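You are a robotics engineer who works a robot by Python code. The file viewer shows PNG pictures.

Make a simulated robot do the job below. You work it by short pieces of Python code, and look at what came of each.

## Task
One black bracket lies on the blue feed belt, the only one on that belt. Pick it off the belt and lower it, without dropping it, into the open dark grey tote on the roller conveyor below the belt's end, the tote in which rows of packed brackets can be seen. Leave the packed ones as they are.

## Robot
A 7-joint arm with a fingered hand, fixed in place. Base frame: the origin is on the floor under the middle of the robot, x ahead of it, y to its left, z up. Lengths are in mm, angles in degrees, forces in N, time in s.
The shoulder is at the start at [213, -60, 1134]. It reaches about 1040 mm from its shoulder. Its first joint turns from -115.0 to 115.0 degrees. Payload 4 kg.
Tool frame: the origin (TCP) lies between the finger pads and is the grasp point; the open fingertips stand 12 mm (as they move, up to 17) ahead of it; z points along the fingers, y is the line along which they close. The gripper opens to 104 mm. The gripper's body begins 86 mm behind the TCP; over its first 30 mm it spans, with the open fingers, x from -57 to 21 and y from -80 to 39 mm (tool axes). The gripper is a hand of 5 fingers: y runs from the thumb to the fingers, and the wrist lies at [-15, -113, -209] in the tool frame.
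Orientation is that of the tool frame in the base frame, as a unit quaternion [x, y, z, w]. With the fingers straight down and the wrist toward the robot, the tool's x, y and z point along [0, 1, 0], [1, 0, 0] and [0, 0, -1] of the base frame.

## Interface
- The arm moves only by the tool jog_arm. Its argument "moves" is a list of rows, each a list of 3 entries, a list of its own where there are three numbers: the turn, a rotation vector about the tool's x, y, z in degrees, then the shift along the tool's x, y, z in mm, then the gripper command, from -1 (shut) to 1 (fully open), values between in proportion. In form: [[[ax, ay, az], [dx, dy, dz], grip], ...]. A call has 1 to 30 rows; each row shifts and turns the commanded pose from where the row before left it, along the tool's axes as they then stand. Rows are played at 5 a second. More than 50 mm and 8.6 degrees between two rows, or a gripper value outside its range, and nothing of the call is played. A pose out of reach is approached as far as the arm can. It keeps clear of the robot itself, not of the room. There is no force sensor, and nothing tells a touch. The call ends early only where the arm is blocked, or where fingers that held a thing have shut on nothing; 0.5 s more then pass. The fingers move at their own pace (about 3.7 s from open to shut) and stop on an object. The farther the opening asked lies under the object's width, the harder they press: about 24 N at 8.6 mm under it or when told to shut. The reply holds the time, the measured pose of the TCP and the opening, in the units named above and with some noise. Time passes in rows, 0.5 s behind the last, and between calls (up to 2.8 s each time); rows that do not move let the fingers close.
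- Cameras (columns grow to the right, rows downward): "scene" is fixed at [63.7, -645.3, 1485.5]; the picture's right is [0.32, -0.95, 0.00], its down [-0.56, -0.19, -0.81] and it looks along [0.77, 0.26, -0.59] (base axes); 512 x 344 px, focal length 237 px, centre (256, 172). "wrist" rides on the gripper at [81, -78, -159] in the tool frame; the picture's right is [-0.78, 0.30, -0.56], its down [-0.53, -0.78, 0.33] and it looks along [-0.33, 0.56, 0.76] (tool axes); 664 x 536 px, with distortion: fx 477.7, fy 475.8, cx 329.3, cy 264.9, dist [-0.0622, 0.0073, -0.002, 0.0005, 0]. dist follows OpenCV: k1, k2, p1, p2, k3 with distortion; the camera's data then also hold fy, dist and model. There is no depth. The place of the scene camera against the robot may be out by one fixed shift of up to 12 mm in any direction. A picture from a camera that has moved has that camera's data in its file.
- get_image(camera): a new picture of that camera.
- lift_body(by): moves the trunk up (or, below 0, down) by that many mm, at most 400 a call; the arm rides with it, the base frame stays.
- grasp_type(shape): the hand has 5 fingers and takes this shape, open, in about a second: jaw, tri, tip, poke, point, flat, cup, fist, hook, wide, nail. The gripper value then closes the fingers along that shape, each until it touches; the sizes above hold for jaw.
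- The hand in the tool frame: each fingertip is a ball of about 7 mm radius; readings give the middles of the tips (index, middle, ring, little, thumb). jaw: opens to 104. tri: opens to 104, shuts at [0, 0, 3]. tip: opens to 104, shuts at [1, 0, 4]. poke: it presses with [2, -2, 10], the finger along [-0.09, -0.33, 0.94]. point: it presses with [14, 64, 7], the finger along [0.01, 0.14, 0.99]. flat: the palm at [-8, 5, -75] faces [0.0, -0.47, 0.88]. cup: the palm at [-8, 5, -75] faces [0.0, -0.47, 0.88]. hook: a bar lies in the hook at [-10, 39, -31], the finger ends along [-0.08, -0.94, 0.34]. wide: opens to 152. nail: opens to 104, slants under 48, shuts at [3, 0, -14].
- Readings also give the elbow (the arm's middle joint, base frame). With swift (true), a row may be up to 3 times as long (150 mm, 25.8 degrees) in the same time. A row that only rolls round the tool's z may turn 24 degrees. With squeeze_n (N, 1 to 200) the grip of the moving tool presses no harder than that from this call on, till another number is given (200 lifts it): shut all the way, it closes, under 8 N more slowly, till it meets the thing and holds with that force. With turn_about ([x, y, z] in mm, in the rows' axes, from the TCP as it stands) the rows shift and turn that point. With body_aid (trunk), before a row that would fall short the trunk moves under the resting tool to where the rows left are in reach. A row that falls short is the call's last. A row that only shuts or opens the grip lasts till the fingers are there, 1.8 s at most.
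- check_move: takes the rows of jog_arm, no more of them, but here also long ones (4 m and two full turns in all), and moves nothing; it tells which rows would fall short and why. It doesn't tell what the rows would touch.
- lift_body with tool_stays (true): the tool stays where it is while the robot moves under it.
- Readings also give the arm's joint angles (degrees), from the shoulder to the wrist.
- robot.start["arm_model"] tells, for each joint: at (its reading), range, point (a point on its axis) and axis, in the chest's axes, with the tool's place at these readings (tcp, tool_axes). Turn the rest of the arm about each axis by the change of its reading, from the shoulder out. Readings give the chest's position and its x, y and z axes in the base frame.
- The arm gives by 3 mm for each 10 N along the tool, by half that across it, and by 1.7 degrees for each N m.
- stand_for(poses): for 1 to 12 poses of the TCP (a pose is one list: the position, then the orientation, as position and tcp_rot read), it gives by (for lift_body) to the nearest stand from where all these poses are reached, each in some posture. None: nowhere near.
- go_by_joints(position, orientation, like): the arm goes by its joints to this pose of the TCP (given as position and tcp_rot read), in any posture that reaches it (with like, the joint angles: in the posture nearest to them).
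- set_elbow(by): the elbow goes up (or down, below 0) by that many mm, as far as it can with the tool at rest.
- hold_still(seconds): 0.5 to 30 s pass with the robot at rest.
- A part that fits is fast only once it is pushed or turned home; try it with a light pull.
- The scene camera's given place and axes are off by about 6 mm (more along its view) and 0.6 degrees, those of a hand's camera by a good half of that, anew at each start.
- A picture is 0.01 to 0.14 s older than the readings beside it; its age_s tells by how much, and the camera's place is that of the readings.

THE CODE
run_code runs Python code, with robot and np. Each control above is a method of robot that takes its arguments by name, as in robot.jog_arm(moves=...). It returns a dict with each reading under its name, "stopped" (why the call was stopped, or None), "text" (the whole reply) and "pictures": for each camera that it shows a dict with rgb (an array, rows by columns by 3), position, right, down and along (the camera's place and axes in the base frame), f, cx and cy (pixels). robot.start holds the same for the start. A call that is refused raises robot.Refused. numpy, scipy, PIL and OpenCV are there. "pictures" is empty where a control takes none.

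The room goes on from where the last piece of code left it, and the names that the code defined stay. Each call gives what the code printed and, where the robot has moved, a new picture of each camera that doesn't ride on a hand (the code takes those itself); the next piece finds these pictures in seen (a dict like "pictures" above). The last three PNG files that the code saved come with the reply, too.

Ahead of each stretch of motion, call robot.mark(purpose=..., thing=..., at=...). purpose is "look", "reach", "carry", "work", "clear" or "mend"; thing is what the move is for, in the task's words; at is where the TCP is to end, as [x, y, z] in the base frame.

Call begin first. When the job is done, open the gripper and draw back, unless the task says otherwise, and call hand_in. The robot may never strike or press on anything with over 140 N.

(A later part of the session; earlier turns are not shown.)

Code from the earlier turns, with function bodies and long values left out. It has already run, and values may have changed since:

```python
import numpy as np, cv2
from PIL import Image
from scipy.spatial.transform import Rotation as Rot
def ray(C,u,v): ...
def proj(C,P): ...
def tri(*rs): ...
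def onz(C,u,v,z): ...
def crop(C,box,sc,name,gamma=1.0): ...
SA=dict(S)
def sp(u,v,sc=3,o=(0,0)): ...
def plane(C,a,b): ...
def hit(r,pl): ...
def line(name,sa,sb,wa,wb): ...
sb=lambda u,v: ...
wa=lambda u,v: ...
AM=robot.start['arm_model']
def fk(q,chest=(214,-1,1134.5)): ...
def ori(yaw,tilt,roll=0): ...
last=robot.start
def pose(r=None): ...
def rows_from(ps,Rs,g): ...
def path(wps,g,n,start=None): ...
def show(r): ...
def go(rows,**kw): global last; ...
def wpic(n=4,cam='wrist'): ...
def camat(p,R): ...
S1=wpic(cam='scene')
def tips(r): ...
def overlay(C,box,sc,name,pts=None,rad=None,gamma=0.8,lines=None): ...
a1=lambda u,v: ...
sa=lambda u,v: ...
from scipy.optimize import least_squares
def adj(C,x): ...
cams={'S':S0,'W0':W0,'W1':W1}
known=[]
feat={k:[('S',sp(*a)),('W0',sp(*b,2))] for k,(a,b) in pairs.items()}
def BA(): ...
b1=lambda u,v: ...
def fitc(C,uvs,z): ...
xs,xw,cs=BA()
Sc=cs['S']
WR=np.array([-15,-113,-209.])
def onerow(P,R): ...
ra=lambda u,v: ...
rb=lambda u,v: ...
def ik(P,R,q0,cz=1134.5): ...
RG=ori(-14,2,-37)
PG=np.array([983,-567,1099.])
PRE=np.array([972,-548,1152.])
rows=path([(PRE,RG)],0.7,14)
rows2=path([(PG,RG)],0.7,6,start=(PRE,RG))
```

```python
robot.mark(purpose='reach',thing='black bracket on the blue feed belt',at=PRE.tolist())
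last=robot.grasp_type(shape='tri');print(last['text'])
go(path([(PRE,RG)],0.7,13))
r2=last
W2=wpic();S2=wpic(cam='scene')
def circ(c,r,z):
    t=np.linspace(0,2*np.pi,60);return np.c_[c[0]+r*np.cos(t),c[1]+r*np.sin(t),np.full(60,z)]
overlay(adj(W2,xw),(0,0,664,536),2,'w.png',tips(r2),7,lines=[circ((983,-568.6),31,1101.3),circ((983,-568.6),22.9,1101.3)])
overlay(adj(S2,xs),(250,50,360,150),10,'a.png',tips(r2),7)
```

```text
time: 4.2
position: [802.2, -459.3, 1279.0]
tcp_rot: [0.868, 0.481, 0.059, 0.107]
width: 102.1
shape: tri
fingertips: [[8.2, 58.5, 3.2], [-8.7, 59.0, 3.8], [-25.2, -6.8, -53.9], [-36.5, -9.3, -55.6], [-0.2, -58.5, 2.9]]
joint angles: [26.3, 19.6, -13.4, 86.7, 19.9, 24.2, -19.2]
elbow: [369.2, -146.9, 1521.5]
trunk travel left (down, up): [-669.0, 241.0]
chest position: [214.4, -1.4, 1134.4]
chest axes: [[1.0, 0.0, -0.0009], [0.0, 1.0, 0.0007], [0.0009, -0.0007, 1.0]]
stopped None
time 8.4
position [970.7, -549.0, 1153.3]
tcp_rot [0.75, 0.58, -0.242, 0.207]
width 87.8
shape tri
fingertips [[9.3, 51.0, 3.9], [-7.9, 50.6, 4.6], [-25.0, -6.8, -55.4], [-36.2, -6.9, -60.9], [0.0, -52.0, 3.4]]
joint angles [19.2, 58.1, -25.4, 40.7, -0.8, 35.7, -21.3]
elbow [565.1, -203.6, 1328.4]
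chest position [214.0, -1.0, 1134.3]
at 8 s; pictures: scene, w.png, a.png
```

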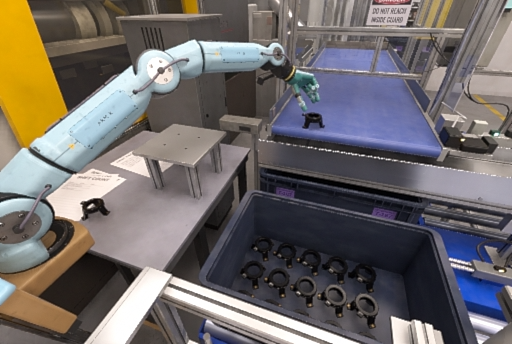

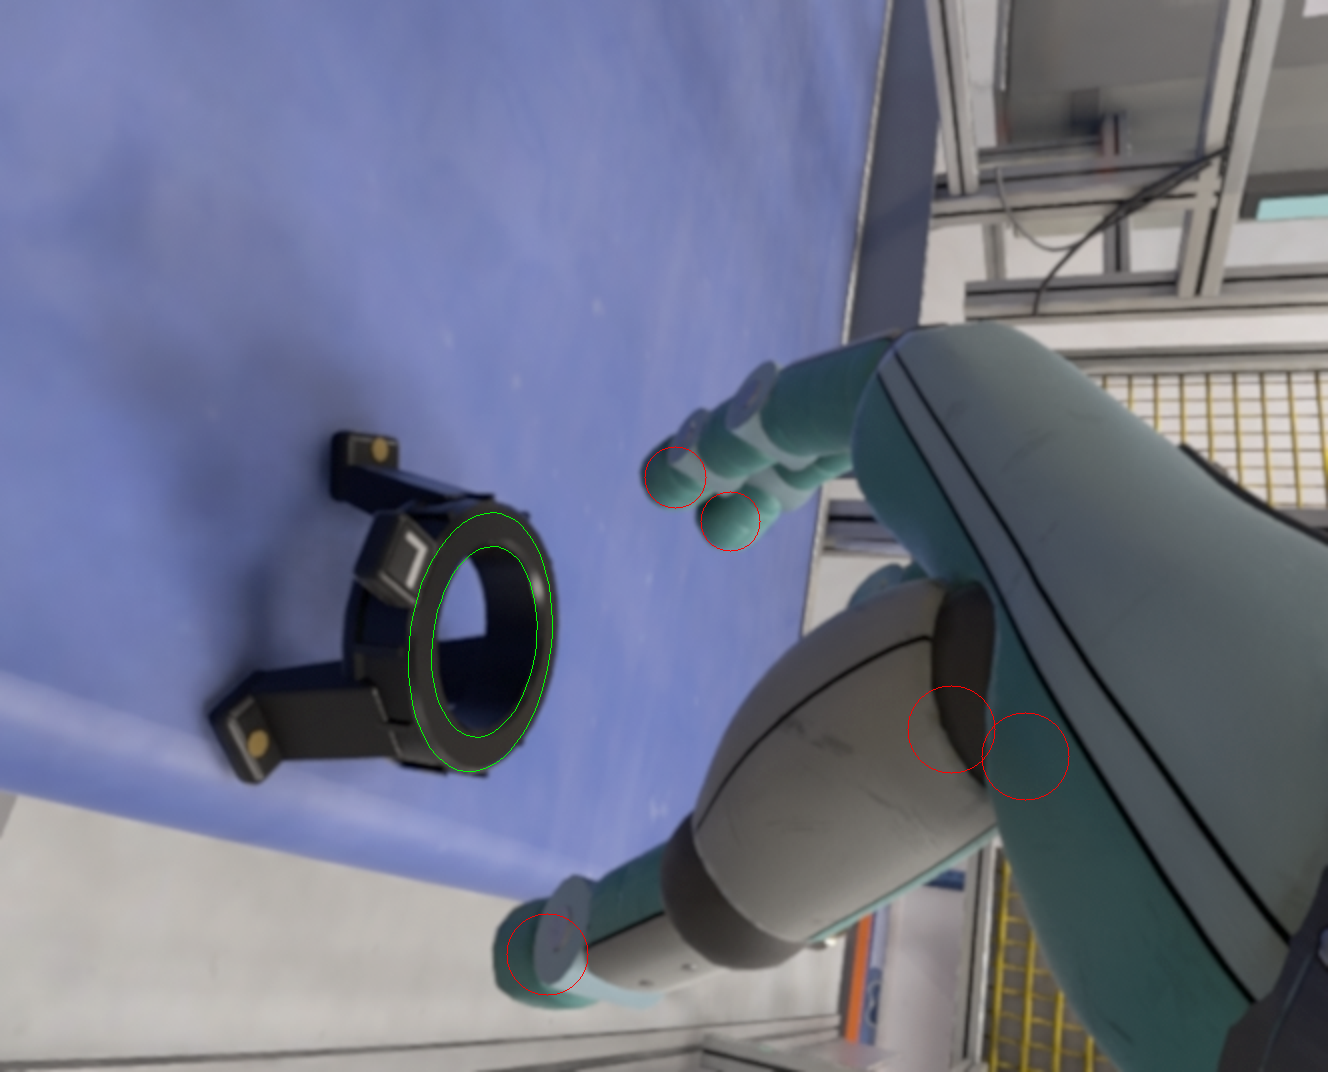

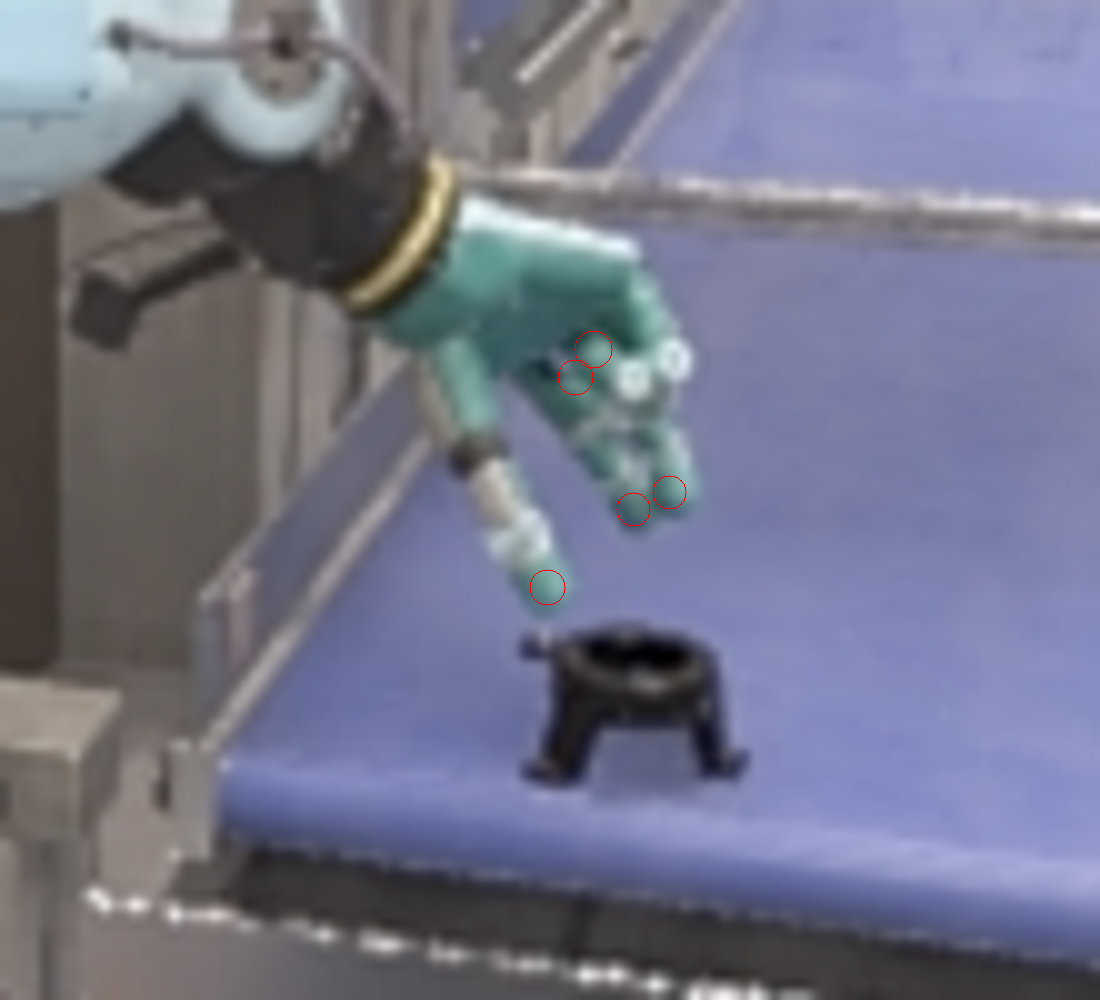

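```python
cams['W2']=W2
feat['ringc'].append(('W2',sp(486,641,2)))
feat['foot1'].append(('W2',sp(257,743,2)))
feat['foot2']=[('W1',b1(245,298)),('W2',sp(379,450,2))]
feat['Lcorner']=[('W1',b1(310,345)),('W2',sp(421,548,2))]
for P,uv in zip(tips(r2)[:2],[(673,475),(728,520)]): known.append(('W2',P,sp(*uv,2),2.0))
for P,uv in zip(tips(r2)[[0,1,4]],[(636,510),(672,496),(548,590)]): known.append(('S',P,sp(*uv,10,(250,50)),1.0))
xs,xw,cs=BA();Sc=cs['S']
zf=tri(*[ray(cs[c],*uv) for c,uv in feat['foot1']])[0][2]
print('foot corners',tri(ray(cs['W2'],*sp(208,714,2)),ray(cs['W1'],*b1(195,905))),tri(ray(cs['W2'],*sp(243,781,2)),ray(cs['W1'],*b1(345,1015))))
PG=np.array([983.6,-566.4,1096.])
robot.mark(purpose='reach',thing='black bracket on the blue feed belt',at=PG.tolist())
go(path([(PG+[-2,4,20],RG),(PG,RG)],0.6,8))
r3=last;W3=wpic();S3=wpic(cam='scene')
print(tips(r3).round(1))
overlay(adj(W3,xw),(0,0,664,536),2,'w.png',tips(r3),7,lines=[circ((983,-568.6),31,1101.3),circ((983,-568.6),31,1085.3)])
overlay(adj(S3,xs),(250,50,360,150),10,'a.png',tips(r3),7)
```

```text
cost 7.160359230321992 scene [-3.14  7.12 -3.52 -0.34 -0.06  0.16] wrist [-0.08  4.24  4.96  0.04  0.26 -0.08]
hole1 [ 786.2  -54.9 1030.9] [0.1, 0.1]
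hole2 [ 787.  -148.9 1030.5] [0.5, 0.5]
hole3 [ 692.5  -55.2 1032.4] [0.2, 0.2]
hole4 [ 691.7 -148.5 1032.9] [0.0, 0.0]
c_far [ 867.7   25.1 1028.6] [1.1, 1.1]
c_right [ 869.7 -230.6 1028.7] [0.6, 0.6]
c_near [ 611.6 -230.2 1031.3] [1.2, 1.2]
sensor_box_a [ 924.7 -204.5 1079.8] [0.1, 0.1]
sensor b [ 867.6 -204.4 1082.2] [0.0, 0.0]
ringc [ 982.4 -567.5 1101.8] [0.3, 0.6, 0.3]
foot1 [ 946.5 -542.6 1065.6] [0.6, 1.5, 0.9]
clip [ 988.3 -530.2 1101.5] [0.1, 0.1]
clip1 [ 571.4 -555.1  724.5] [0.5, 0.5]
ring2 [ 604.9 -666.4  721.5] [0.3, 0.3]
cyl [  729.7 -1256.6   760.1] [0.2, 0.2]
foot2 [1024.2 -548.6 1067.7] [0.0, 0.0]
Lcorner [ 991.6 -533.1 1102.1] [0.0, 0.0]
foot corners (array([ 950.3, -533.3, 1060.2]), [0.5, 0.5]) (array([ 938.7, -548.2, 1060.9]), [0.1, 0.1])
stopped None
time 10.3
position [985.1, -563.4, 1095.7]
tcp_rot [0.752, 0.578, -0.239, 0.206]
width 82.2
shape tri
fingertips [[8.6, 47.9, 4.1], [-8.4, 49.1, 4.1], [-24.4, -6.5, -56.0], [-36.2, -6.9, -60.9], [-0.2, -49.8, 3.2]]
joint angles [20.8, 64.2, -25.0, 36.7, -0.5, 33.4, -19.8]
elbow [579.6, -216.2, 1284.1]
chest position [214.0, -1.1, 1134.3]
[[1032.9 -571.  1088.9]
 [1030.3 -584.4 1099.1]
 [ 980.3 -547.8 1154.9]
 [ 978.  -553.9 1165.9]
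 [ 936.4 -553.2 1091.6]]
at 10 s; pictures: scene, w.png, a.png
```

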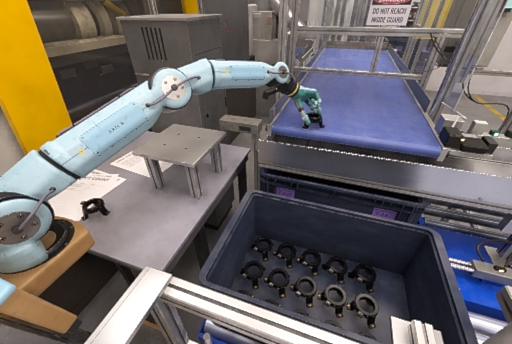

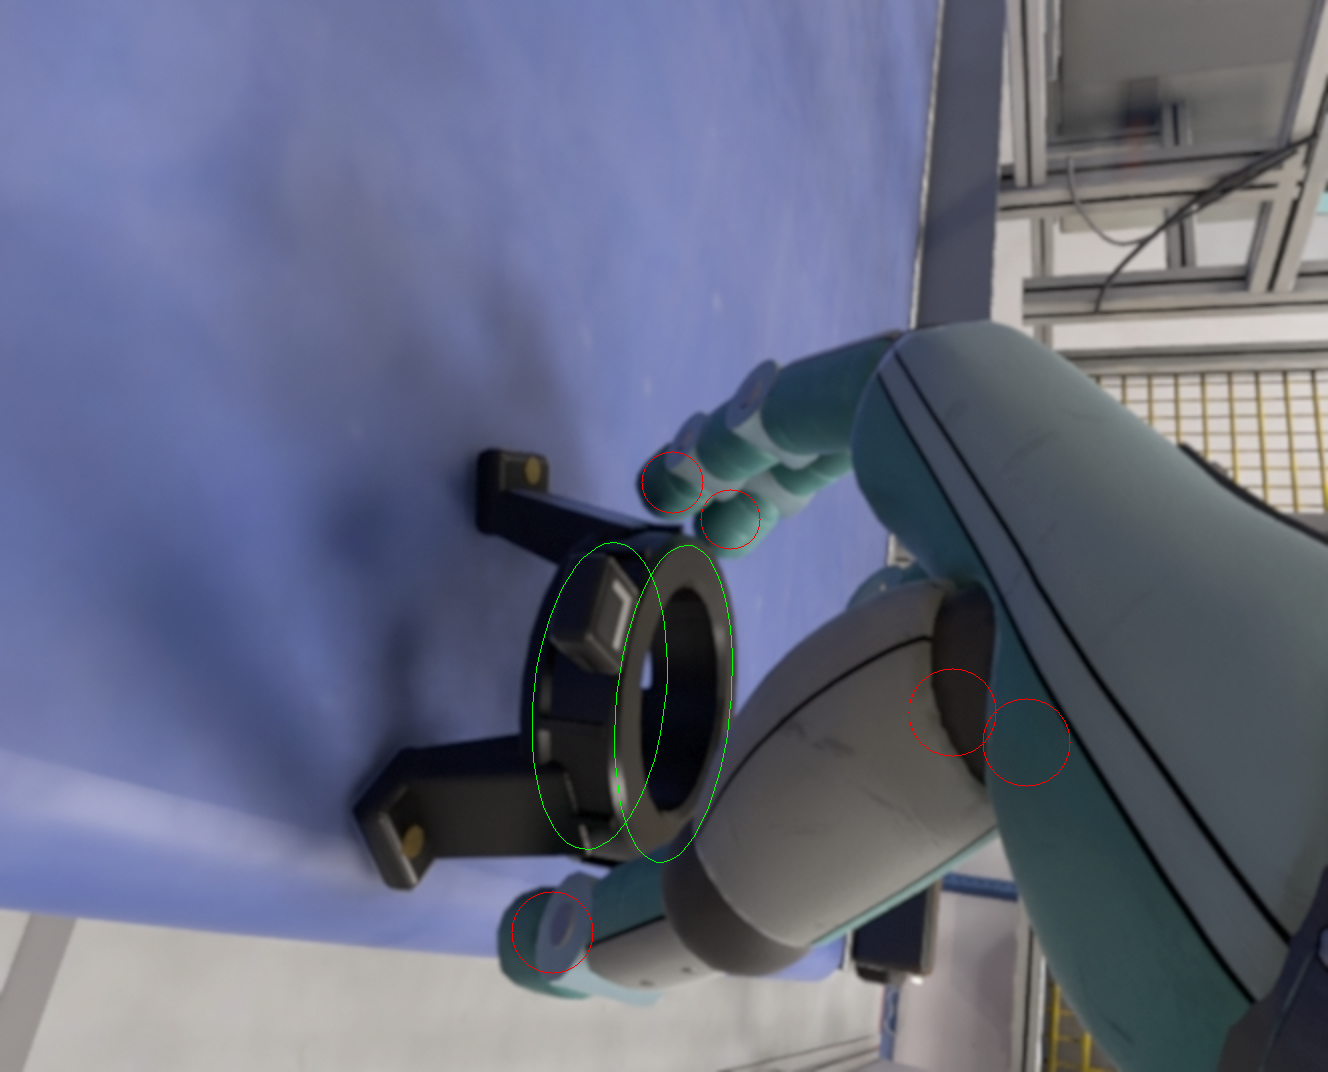

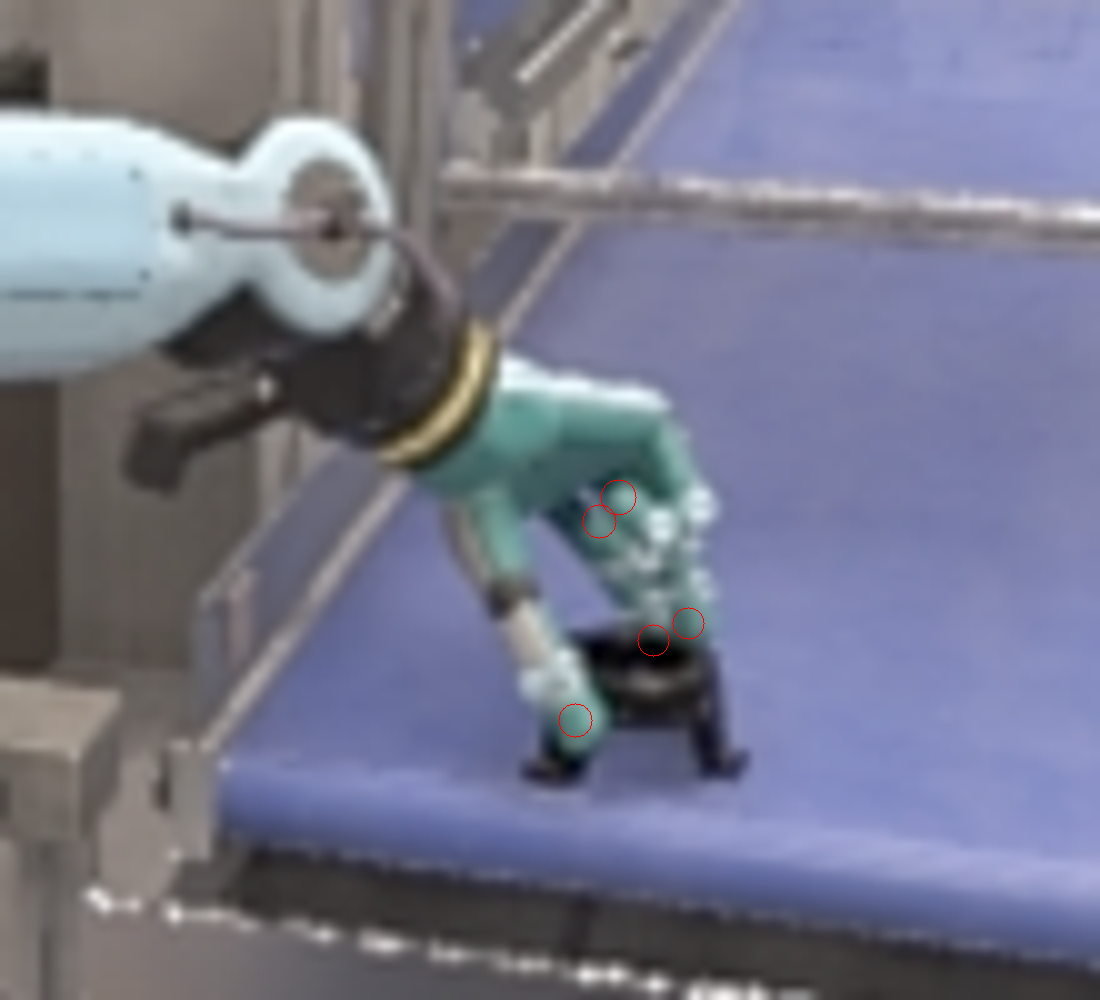

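```python
p,R=pose()
d=R.inv().apply([-2.2,-2.0,-1.5])
robot.mark(purpose='reach',thing='black bracket on the blue feed belt',at=[983,-565.5,1094])
go([[[0,0,0],d.tolist(),0.5],[[0,0,0],[0,0,0],-1],[[0,0,0],[0,0,0],-1]],squeeze_n=14)
print(last['text'])
r4=last;W4=wpic();S4=wpic(cam='scene')
print(tips(r4).round(1))
overlay(adj(W4,xw),(0,0,664,536),2,'w.png',tips(r4),7,lines=[circ((983,-568.6),31,1101.3),circ((983,-568.6),31,1085.3)])
overlay(adj(S4,xs),(250,50,360,150),10,'a.png',tips(r4),7)
```

```text
stopped None
time 12.4
position [981.5, -566.5, 1094.1]
tcp_rot [0.752, 0.578, -0.239, 0.206]
width 62.9
shape tri
fingertips [[7.6, 40.2, 4.5], [-8.9, 36.6, 3.0], [-25.0, -7.4, -61.8], [-35.7, -8.0, -67.8], [0.0, -40.9, 2.8]]
joint angles [20.9, 63.7, -24.9, 38.0, -0.5, 32.6, -20.0]
elbow [578.1, -219.0, 1289.3]
chest position [214.0, -1.1, 1134.3]
time: 12.4
position: [981.5, -566.5, 1094.1]
tcp_rot: [0.752, 0.578, -0.239, 0.206]
width: 62.9
shape: tri
fingertips: [[7.6, 40.2, 4.5], [-8.9, 36.6, 3.0], [-25.0, -7.4, -61.8], [-35.7, -8.0, -67.8], [0.0, -40.9, 2.8]]
joint angles: [20.9, 63.7, -24.9, 38.0, -0.5, 32.6, -20.0]
elbow: [578.1, -219.0, 1289.3]
joints allow a turn about the tool's z of: [60.0, -20.0]
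trunk travel left (down, up): [-669.0, 241.0]
chest position: [214.0, -1.1, 1134.3]
chest axes: [[1.0, 0.0, -0.0012], [0.0, 1.0, 0.0008], [0.0012, -0.0008, 1.0]]
[[1021.5 -573.2 1087.3]
 [1014.7 -584.1 1098.2]
 [ 976.4 -547.7 1158.3]
 [ 974.2 -552.3 1169.5]
 [ 941.5 -558.1 1090.5]]
at 12 s; pictures: scene, w.png, a.png
```

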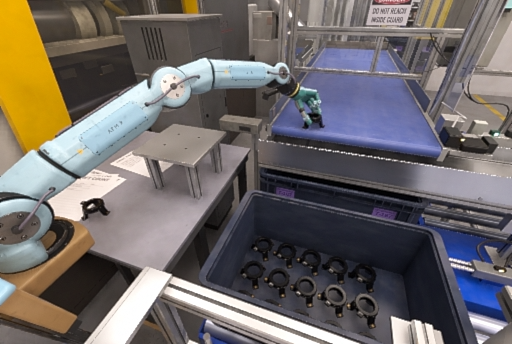

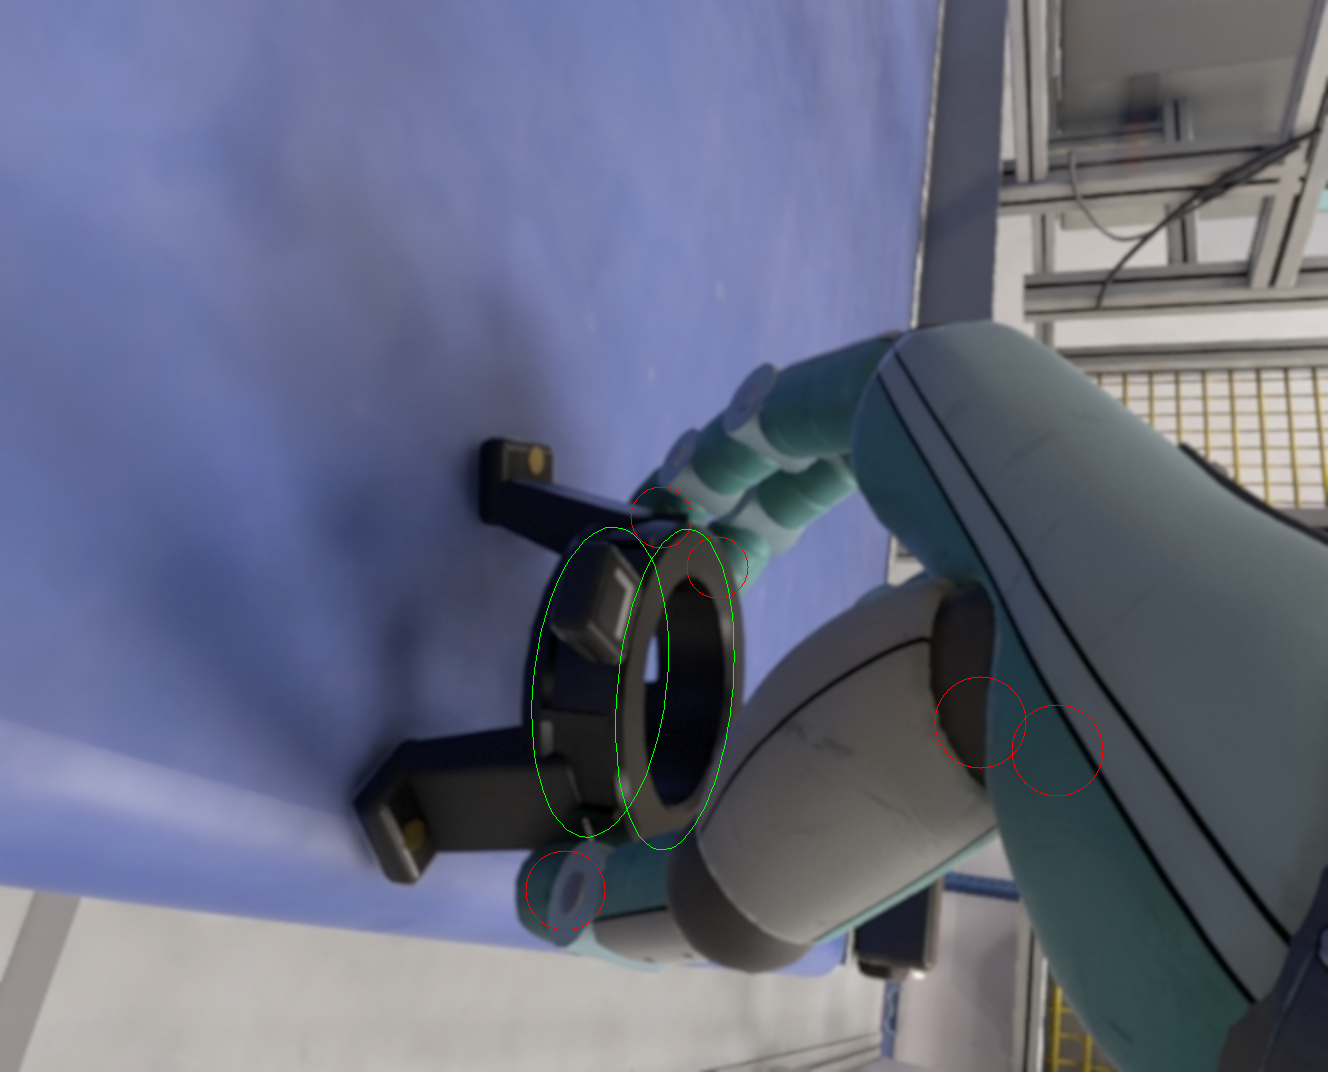

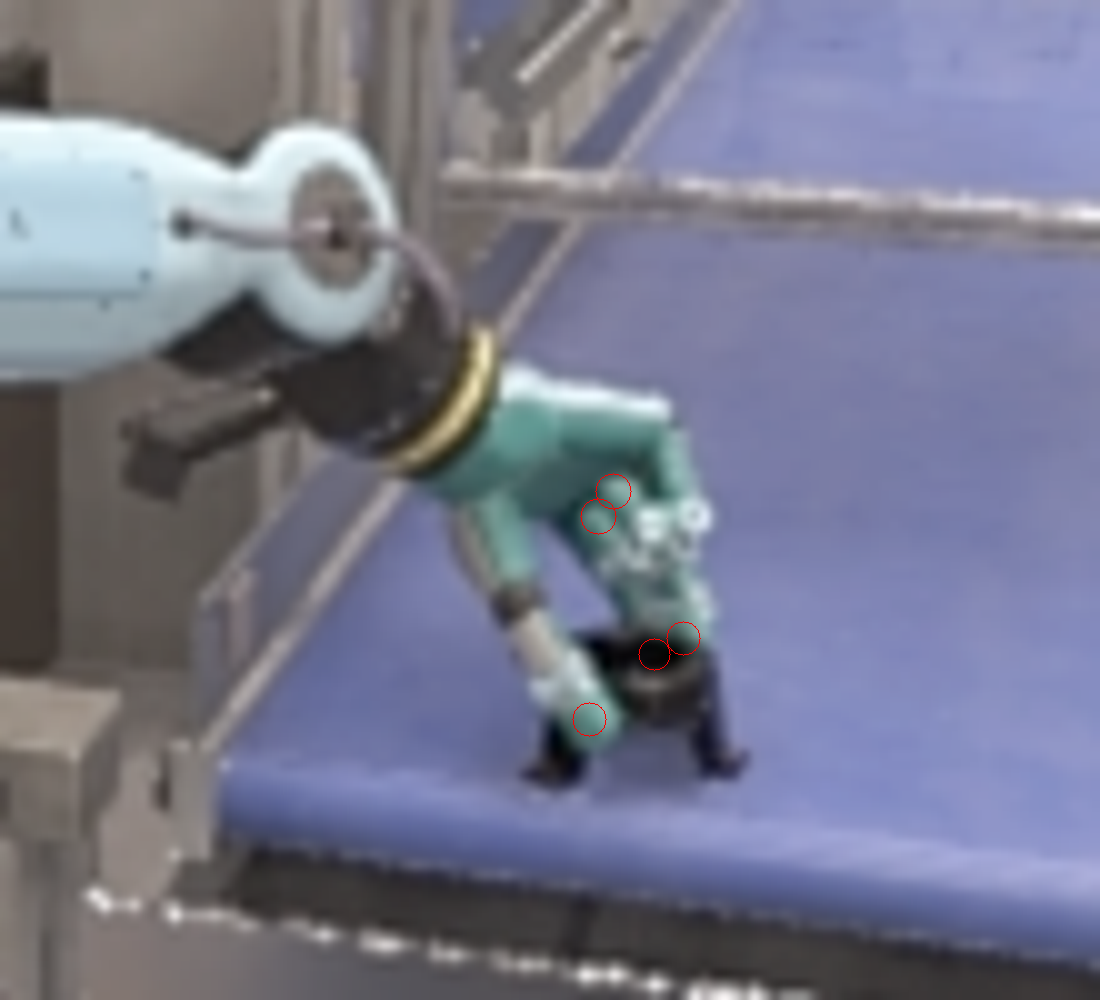

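```python
pg,Rg=pose(r4)
robot.mark(purpose='carry',thing='black bracket',at=[960,-578,1142])
go(path([(pg+[-2,0,22],Rg),([960,-578,1142],Rg)],-1,6))
r5=last;W5=wpic()
a=overlay(W4,(150,170,450,500),3,None,gamma=0.6);b=overlay(W5,(150,170,450,500),3,None,gamma=0.6)
Image.fromarray(np.hstack([a,b])).save('w.png')
Rz=lambda a:Rot.from_euler('z',a,degrees=True)
RT=Rz(5)*Rg
rowsA=path([([720,-760,1125],Rz(2)*Rg),([570,-885,1010],RT),([545,-905,860],RT)],-1,22)
rowsB=path([([540,-924,715],RT)],-1,8,start=(np.array([545,-905,860.]),RT))
print(np.round([np.linalg.norm(r[1]) for r in rowsA],1))
print(robot.check_move(moves=rowsA+rowsB)['text'])
```

```text
stopped None
time 14.0
position [961.1, -578.7, 1142.2]
tcp_rot [0.752, 0.579, -0.237, 0.207]
width 63.6
shape tri
fingertips [[9.4, 39.3, 4.0], [-7.5, 35.9, 4.0], [-24.4, -3.6, -66.4], [-36.6, -4.9, -70.4], [-0.7, -41.0, 2.8]]
joint angles [22.6, 59.2, -23.2, 39.5, -0.3, 34.5, -23.6]
elbow [559.2, -226.3, 1320.3]
chest position [214.0, -1.1, 1134.3]
[11.1 16.6 21.7 26.4 30.6 34.1 36.9 39.  40.3 40.8 43.8 49.  49.2 44.6
 36.6 29.4 30.2 29.7 27.1 22.9 17.8 12. ]
every row is in reach
fingertips at the last pose, as now bent (base frame): [[580.0, -928.0, 710.0], [574.0, -941.0, 720.0], [537.0, -906.0, 784.0], [534.0, -912.0, 795.0], [499.0, -922.0, 714.0]]
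at 14 s; pictures: scene, w.png
```

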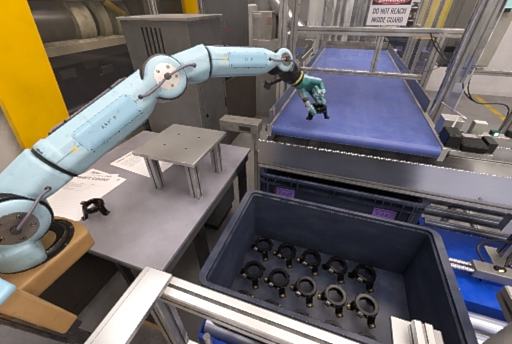

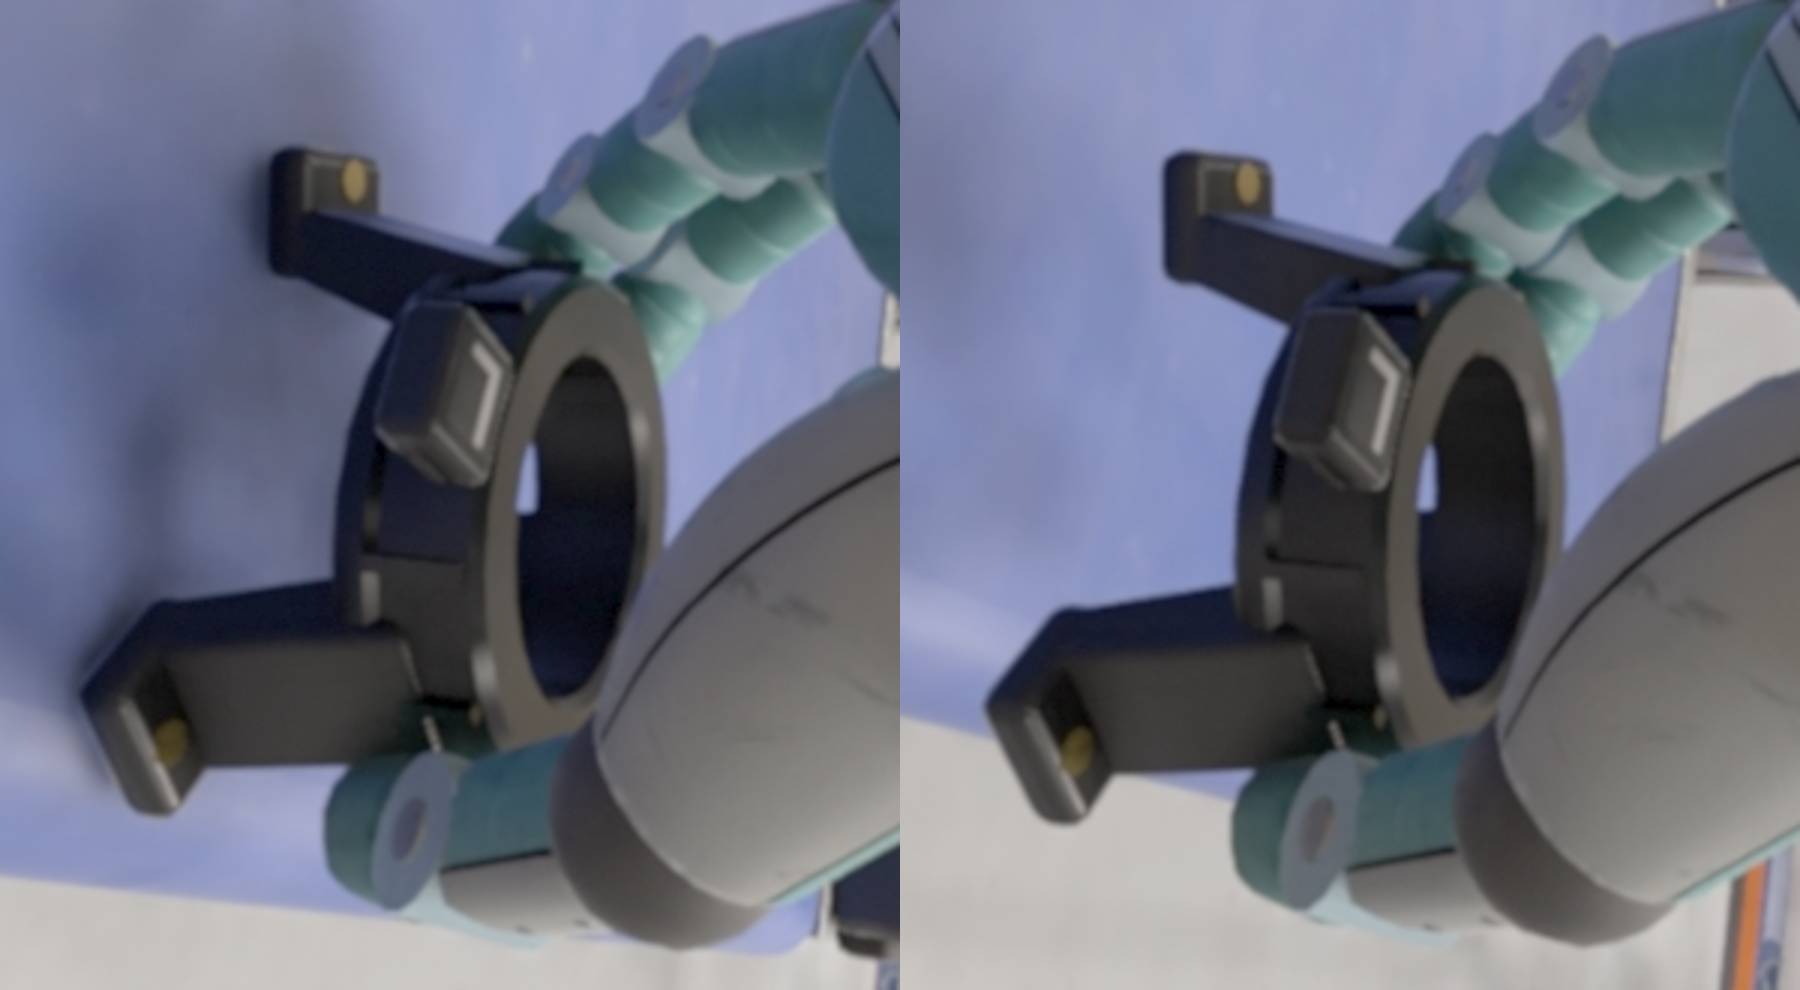

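```python
T1=np.array([545,-905,890.])
robot.mark(purpose='carry',thing='black bracket into the dark grey tote',at=T1.tolist())
rows=path([([730,-750,1130],Rz(2)*Rg),([575,-882,1020],RT),(T1,RT)],-1,23)
print(np.round([np.linalg.norm(r[1]) for r in rows],1).max())
go(rows)
r6=last;W6=wpic();S6=wpic(cam='scene')
pk=[circ((x,-852),31,722) for x in (604,494,386)]
wall=np.array([[x,-989,681.] for x in np.linspace(400,668,10)])
overlay(adj(W6,xw),(0,0,664,536),2,'w.png',gamma=0.55,lines=pk[:2]+[wall])
crop(S6,(0,0,512,344),3,'s.png',0.8)
```

```text
45.0
stopped None
time 19.3
position [543.7, -906.5, 891.2]
tcp_rot [0.727, 0.61, -0.229, 0.219]
width 62.8
shape tri
fingertips [[8.4, 40.7, 4.3], [-9.0, 35.5, 3.3], [-24.4, -3.6, -66.4], [-36.6, -4.9, -70.4], [1.0, -41.9, 2.8]]
joint angles [85.6, 74.4, 33.5, 52.7, -1.5, 12.0, -90.2]
elbow [269.1, -473.9, 1217.1]
chest position [213.8, -1.9, 1133.0]
at 19 s; pictures: scene, w.png, s.png
```

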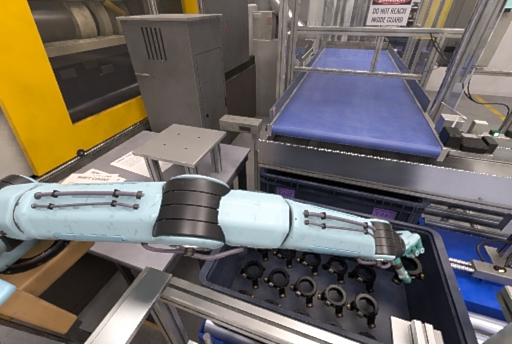

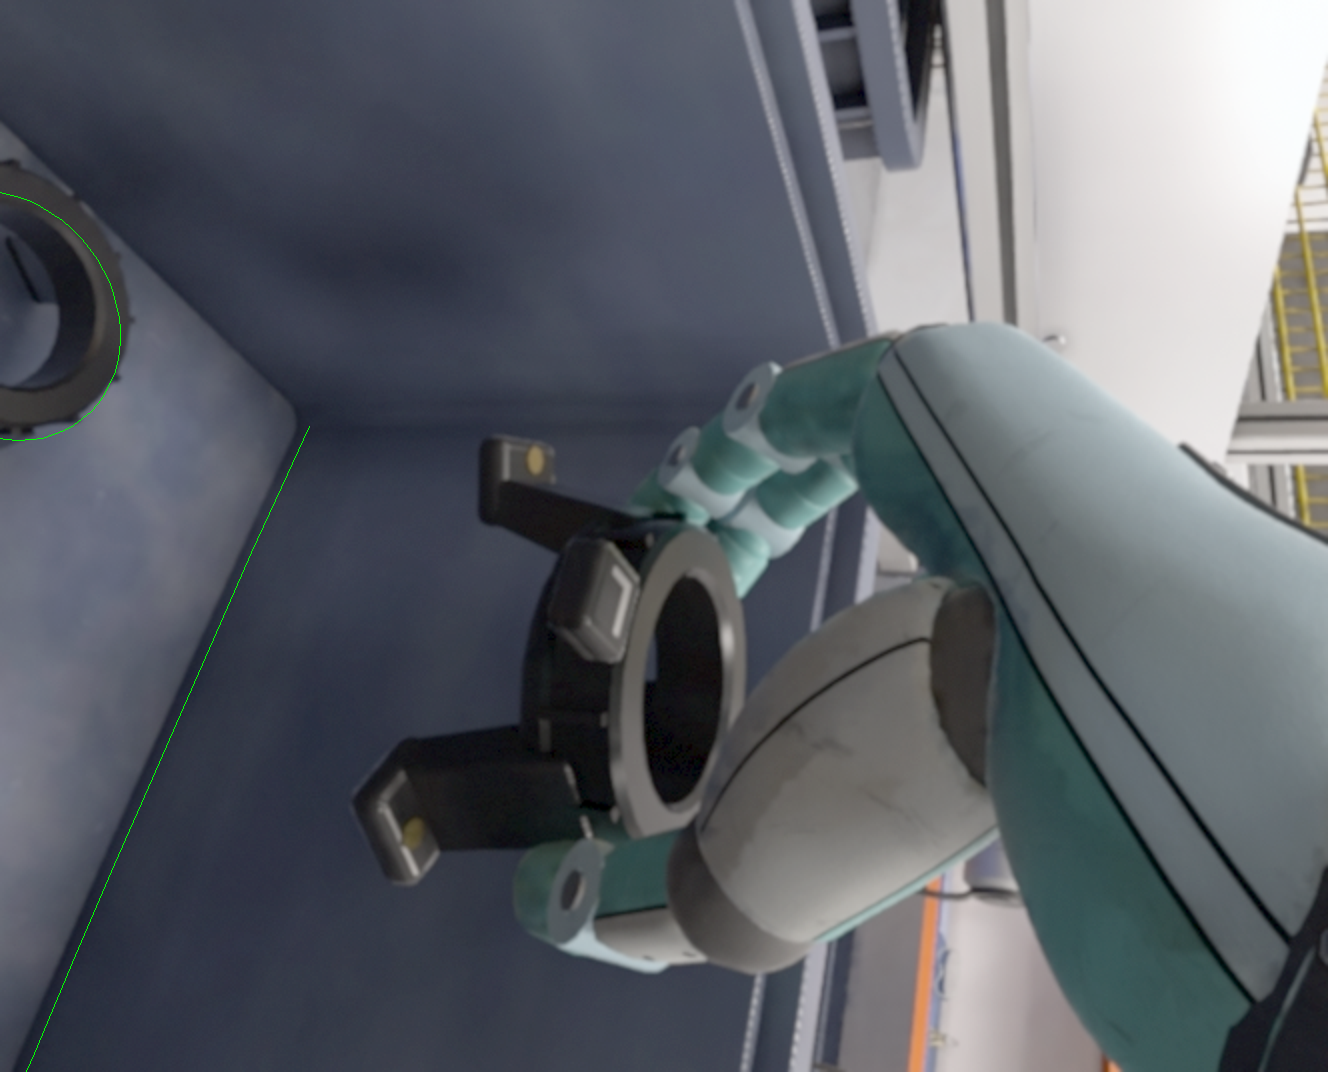

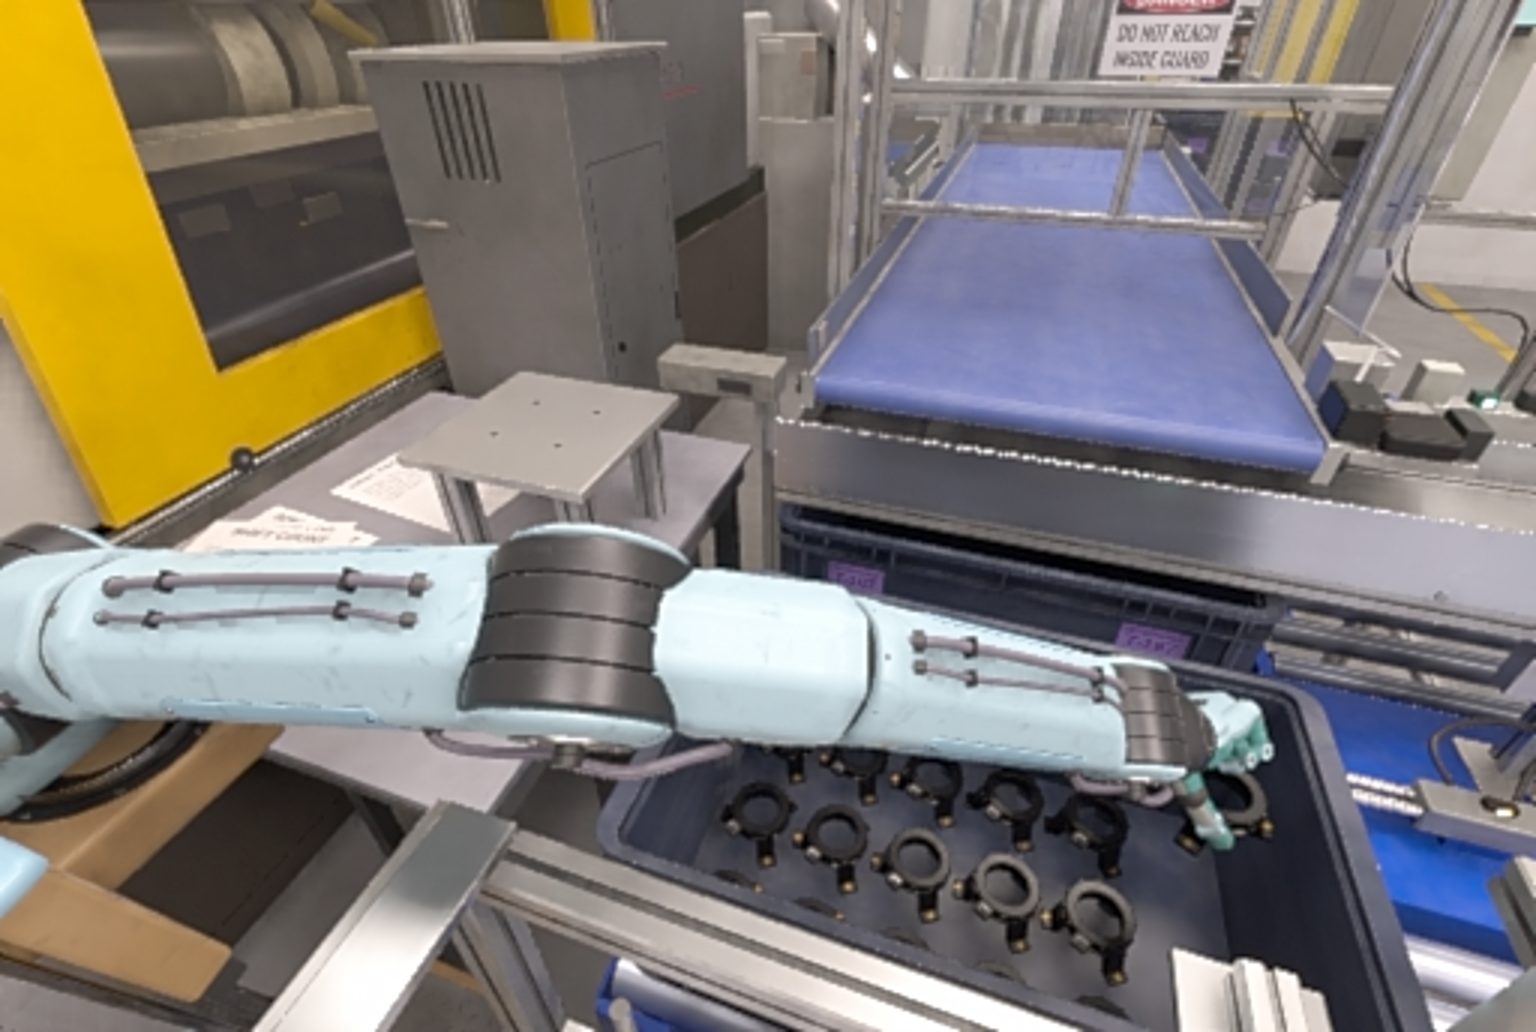

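```python
C6=adj(W6,xw)
inn=[sp(*p,2) for p in [(5,203),(45,222),(80,262),(96,310),(90,350),(62,380),(20,391)]]
out=[sp(*p,2) for p in [(25,168),(70,197),(110,250),(128,315),(115,372),(75,415),(30,427)]]
for z in (715,720,725,730,735): print(z,fitc(C6,inn,z),fitc(C6,out,z),onz(Sc,*sb(878,462),z))
pl=plane(C6,sp(293,432,2),sp(12,1070,2));print('right wall foot',hit(ray(Sc,*sb(1067,490)),pl),hit(ray(Sc,*sb(1099,690)),pl))
print('corner',tri(ray(C6,*sp(296,412,2)),ray(Sc,*sb(1060,473))))
pl=plane(C6,sp(832,480,2),sp(747,1065,2));print('right rim',hit(ray(Sc,*sb(1205,290)),pl),hit(ray(Sc,*sb(1378,815)),pl))
p6,R6=pose(r6)
overlay(adj(S6,xs),(340,220,460,320),11,'a.png',tips(r6),7,gamma=0.5)
crop(SA,(330,245,430,344),12,'b.png',0.5)
print(r6['text'])
```

```text
715 (array([ 611.4, -852.6,   24.2]), np.float64(0.5)) (array([ 612. , -852.3,   34.3]), np.float64(0.3)) [ 609.6 -852.9  715. ]
720 (array([ 608.9, -850.4,   23.7]), np.float64(0.5)) (array([ 609.6, -850.1,   33.6]), np.float64(0.3)) [ 606.  -851.6  720. ]
725 (array([ 606.4, -848.1,   23.2]), np.float64(0.5)) (array([ 607. , -847.9,   32.9]), np.float64(0.3)) [ 602.3 -850.2  725. ]
730 (array([ 603.9, -845.9,   22.7]), np.float64(0.5)) (array([ 604.6, -845.7,   32.2]), np.float64(0.3)) [ 598.7 -848.8  730. ]
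735 (array([ 601.5, -843.7,   22.2]), np.float64(0.5)) (array([ 602. , -843.5,   31.5]), np.float64(0.3)) [ 595.1 -847.5  735. ]
right wall foot [ 663.6 -993.5  668.8] [ 522.2 -991.9  671. ]
corner (array([ 676.6, -990.7,  668.5]), [0.0, 0.0])
right rim [ 657.2 -991.4  900. ] [ 372.8 -993.9  903.3]
time: 19.3
position: [543.7, -906.5, 891.2]
tcp_rot: [0.727, 0.61, -0.229, 0.219]
width: 62.8
shape: tri
fingertips: [[8.4, 40.7, 4.3], [-9.0, 35.5, 3.3], [-24.4, -3.6, -66.4], [-36.6, -4.9, -70.4], [1.0, -41.9, 2.8]]
joint angles: [85.6, 74.4, 33.5, 52.7, -1.5, 12.0, -90.2]
elbow: [269.1, -473.9, 1217.1]
joints allow a turn about the tool's z of: [140.0, -30.0]
trunk travel left (down, up): [-669.0, 241.0]
chest position: [213.8, -1.9, 1133.0]
chest axes: [[1.0, 0.0, -0.0007], [0.0, 1.0, 0.0016], [0.0007, -0.0016, 1.0]]
at 19 s; pictures: a.png, b.png
```

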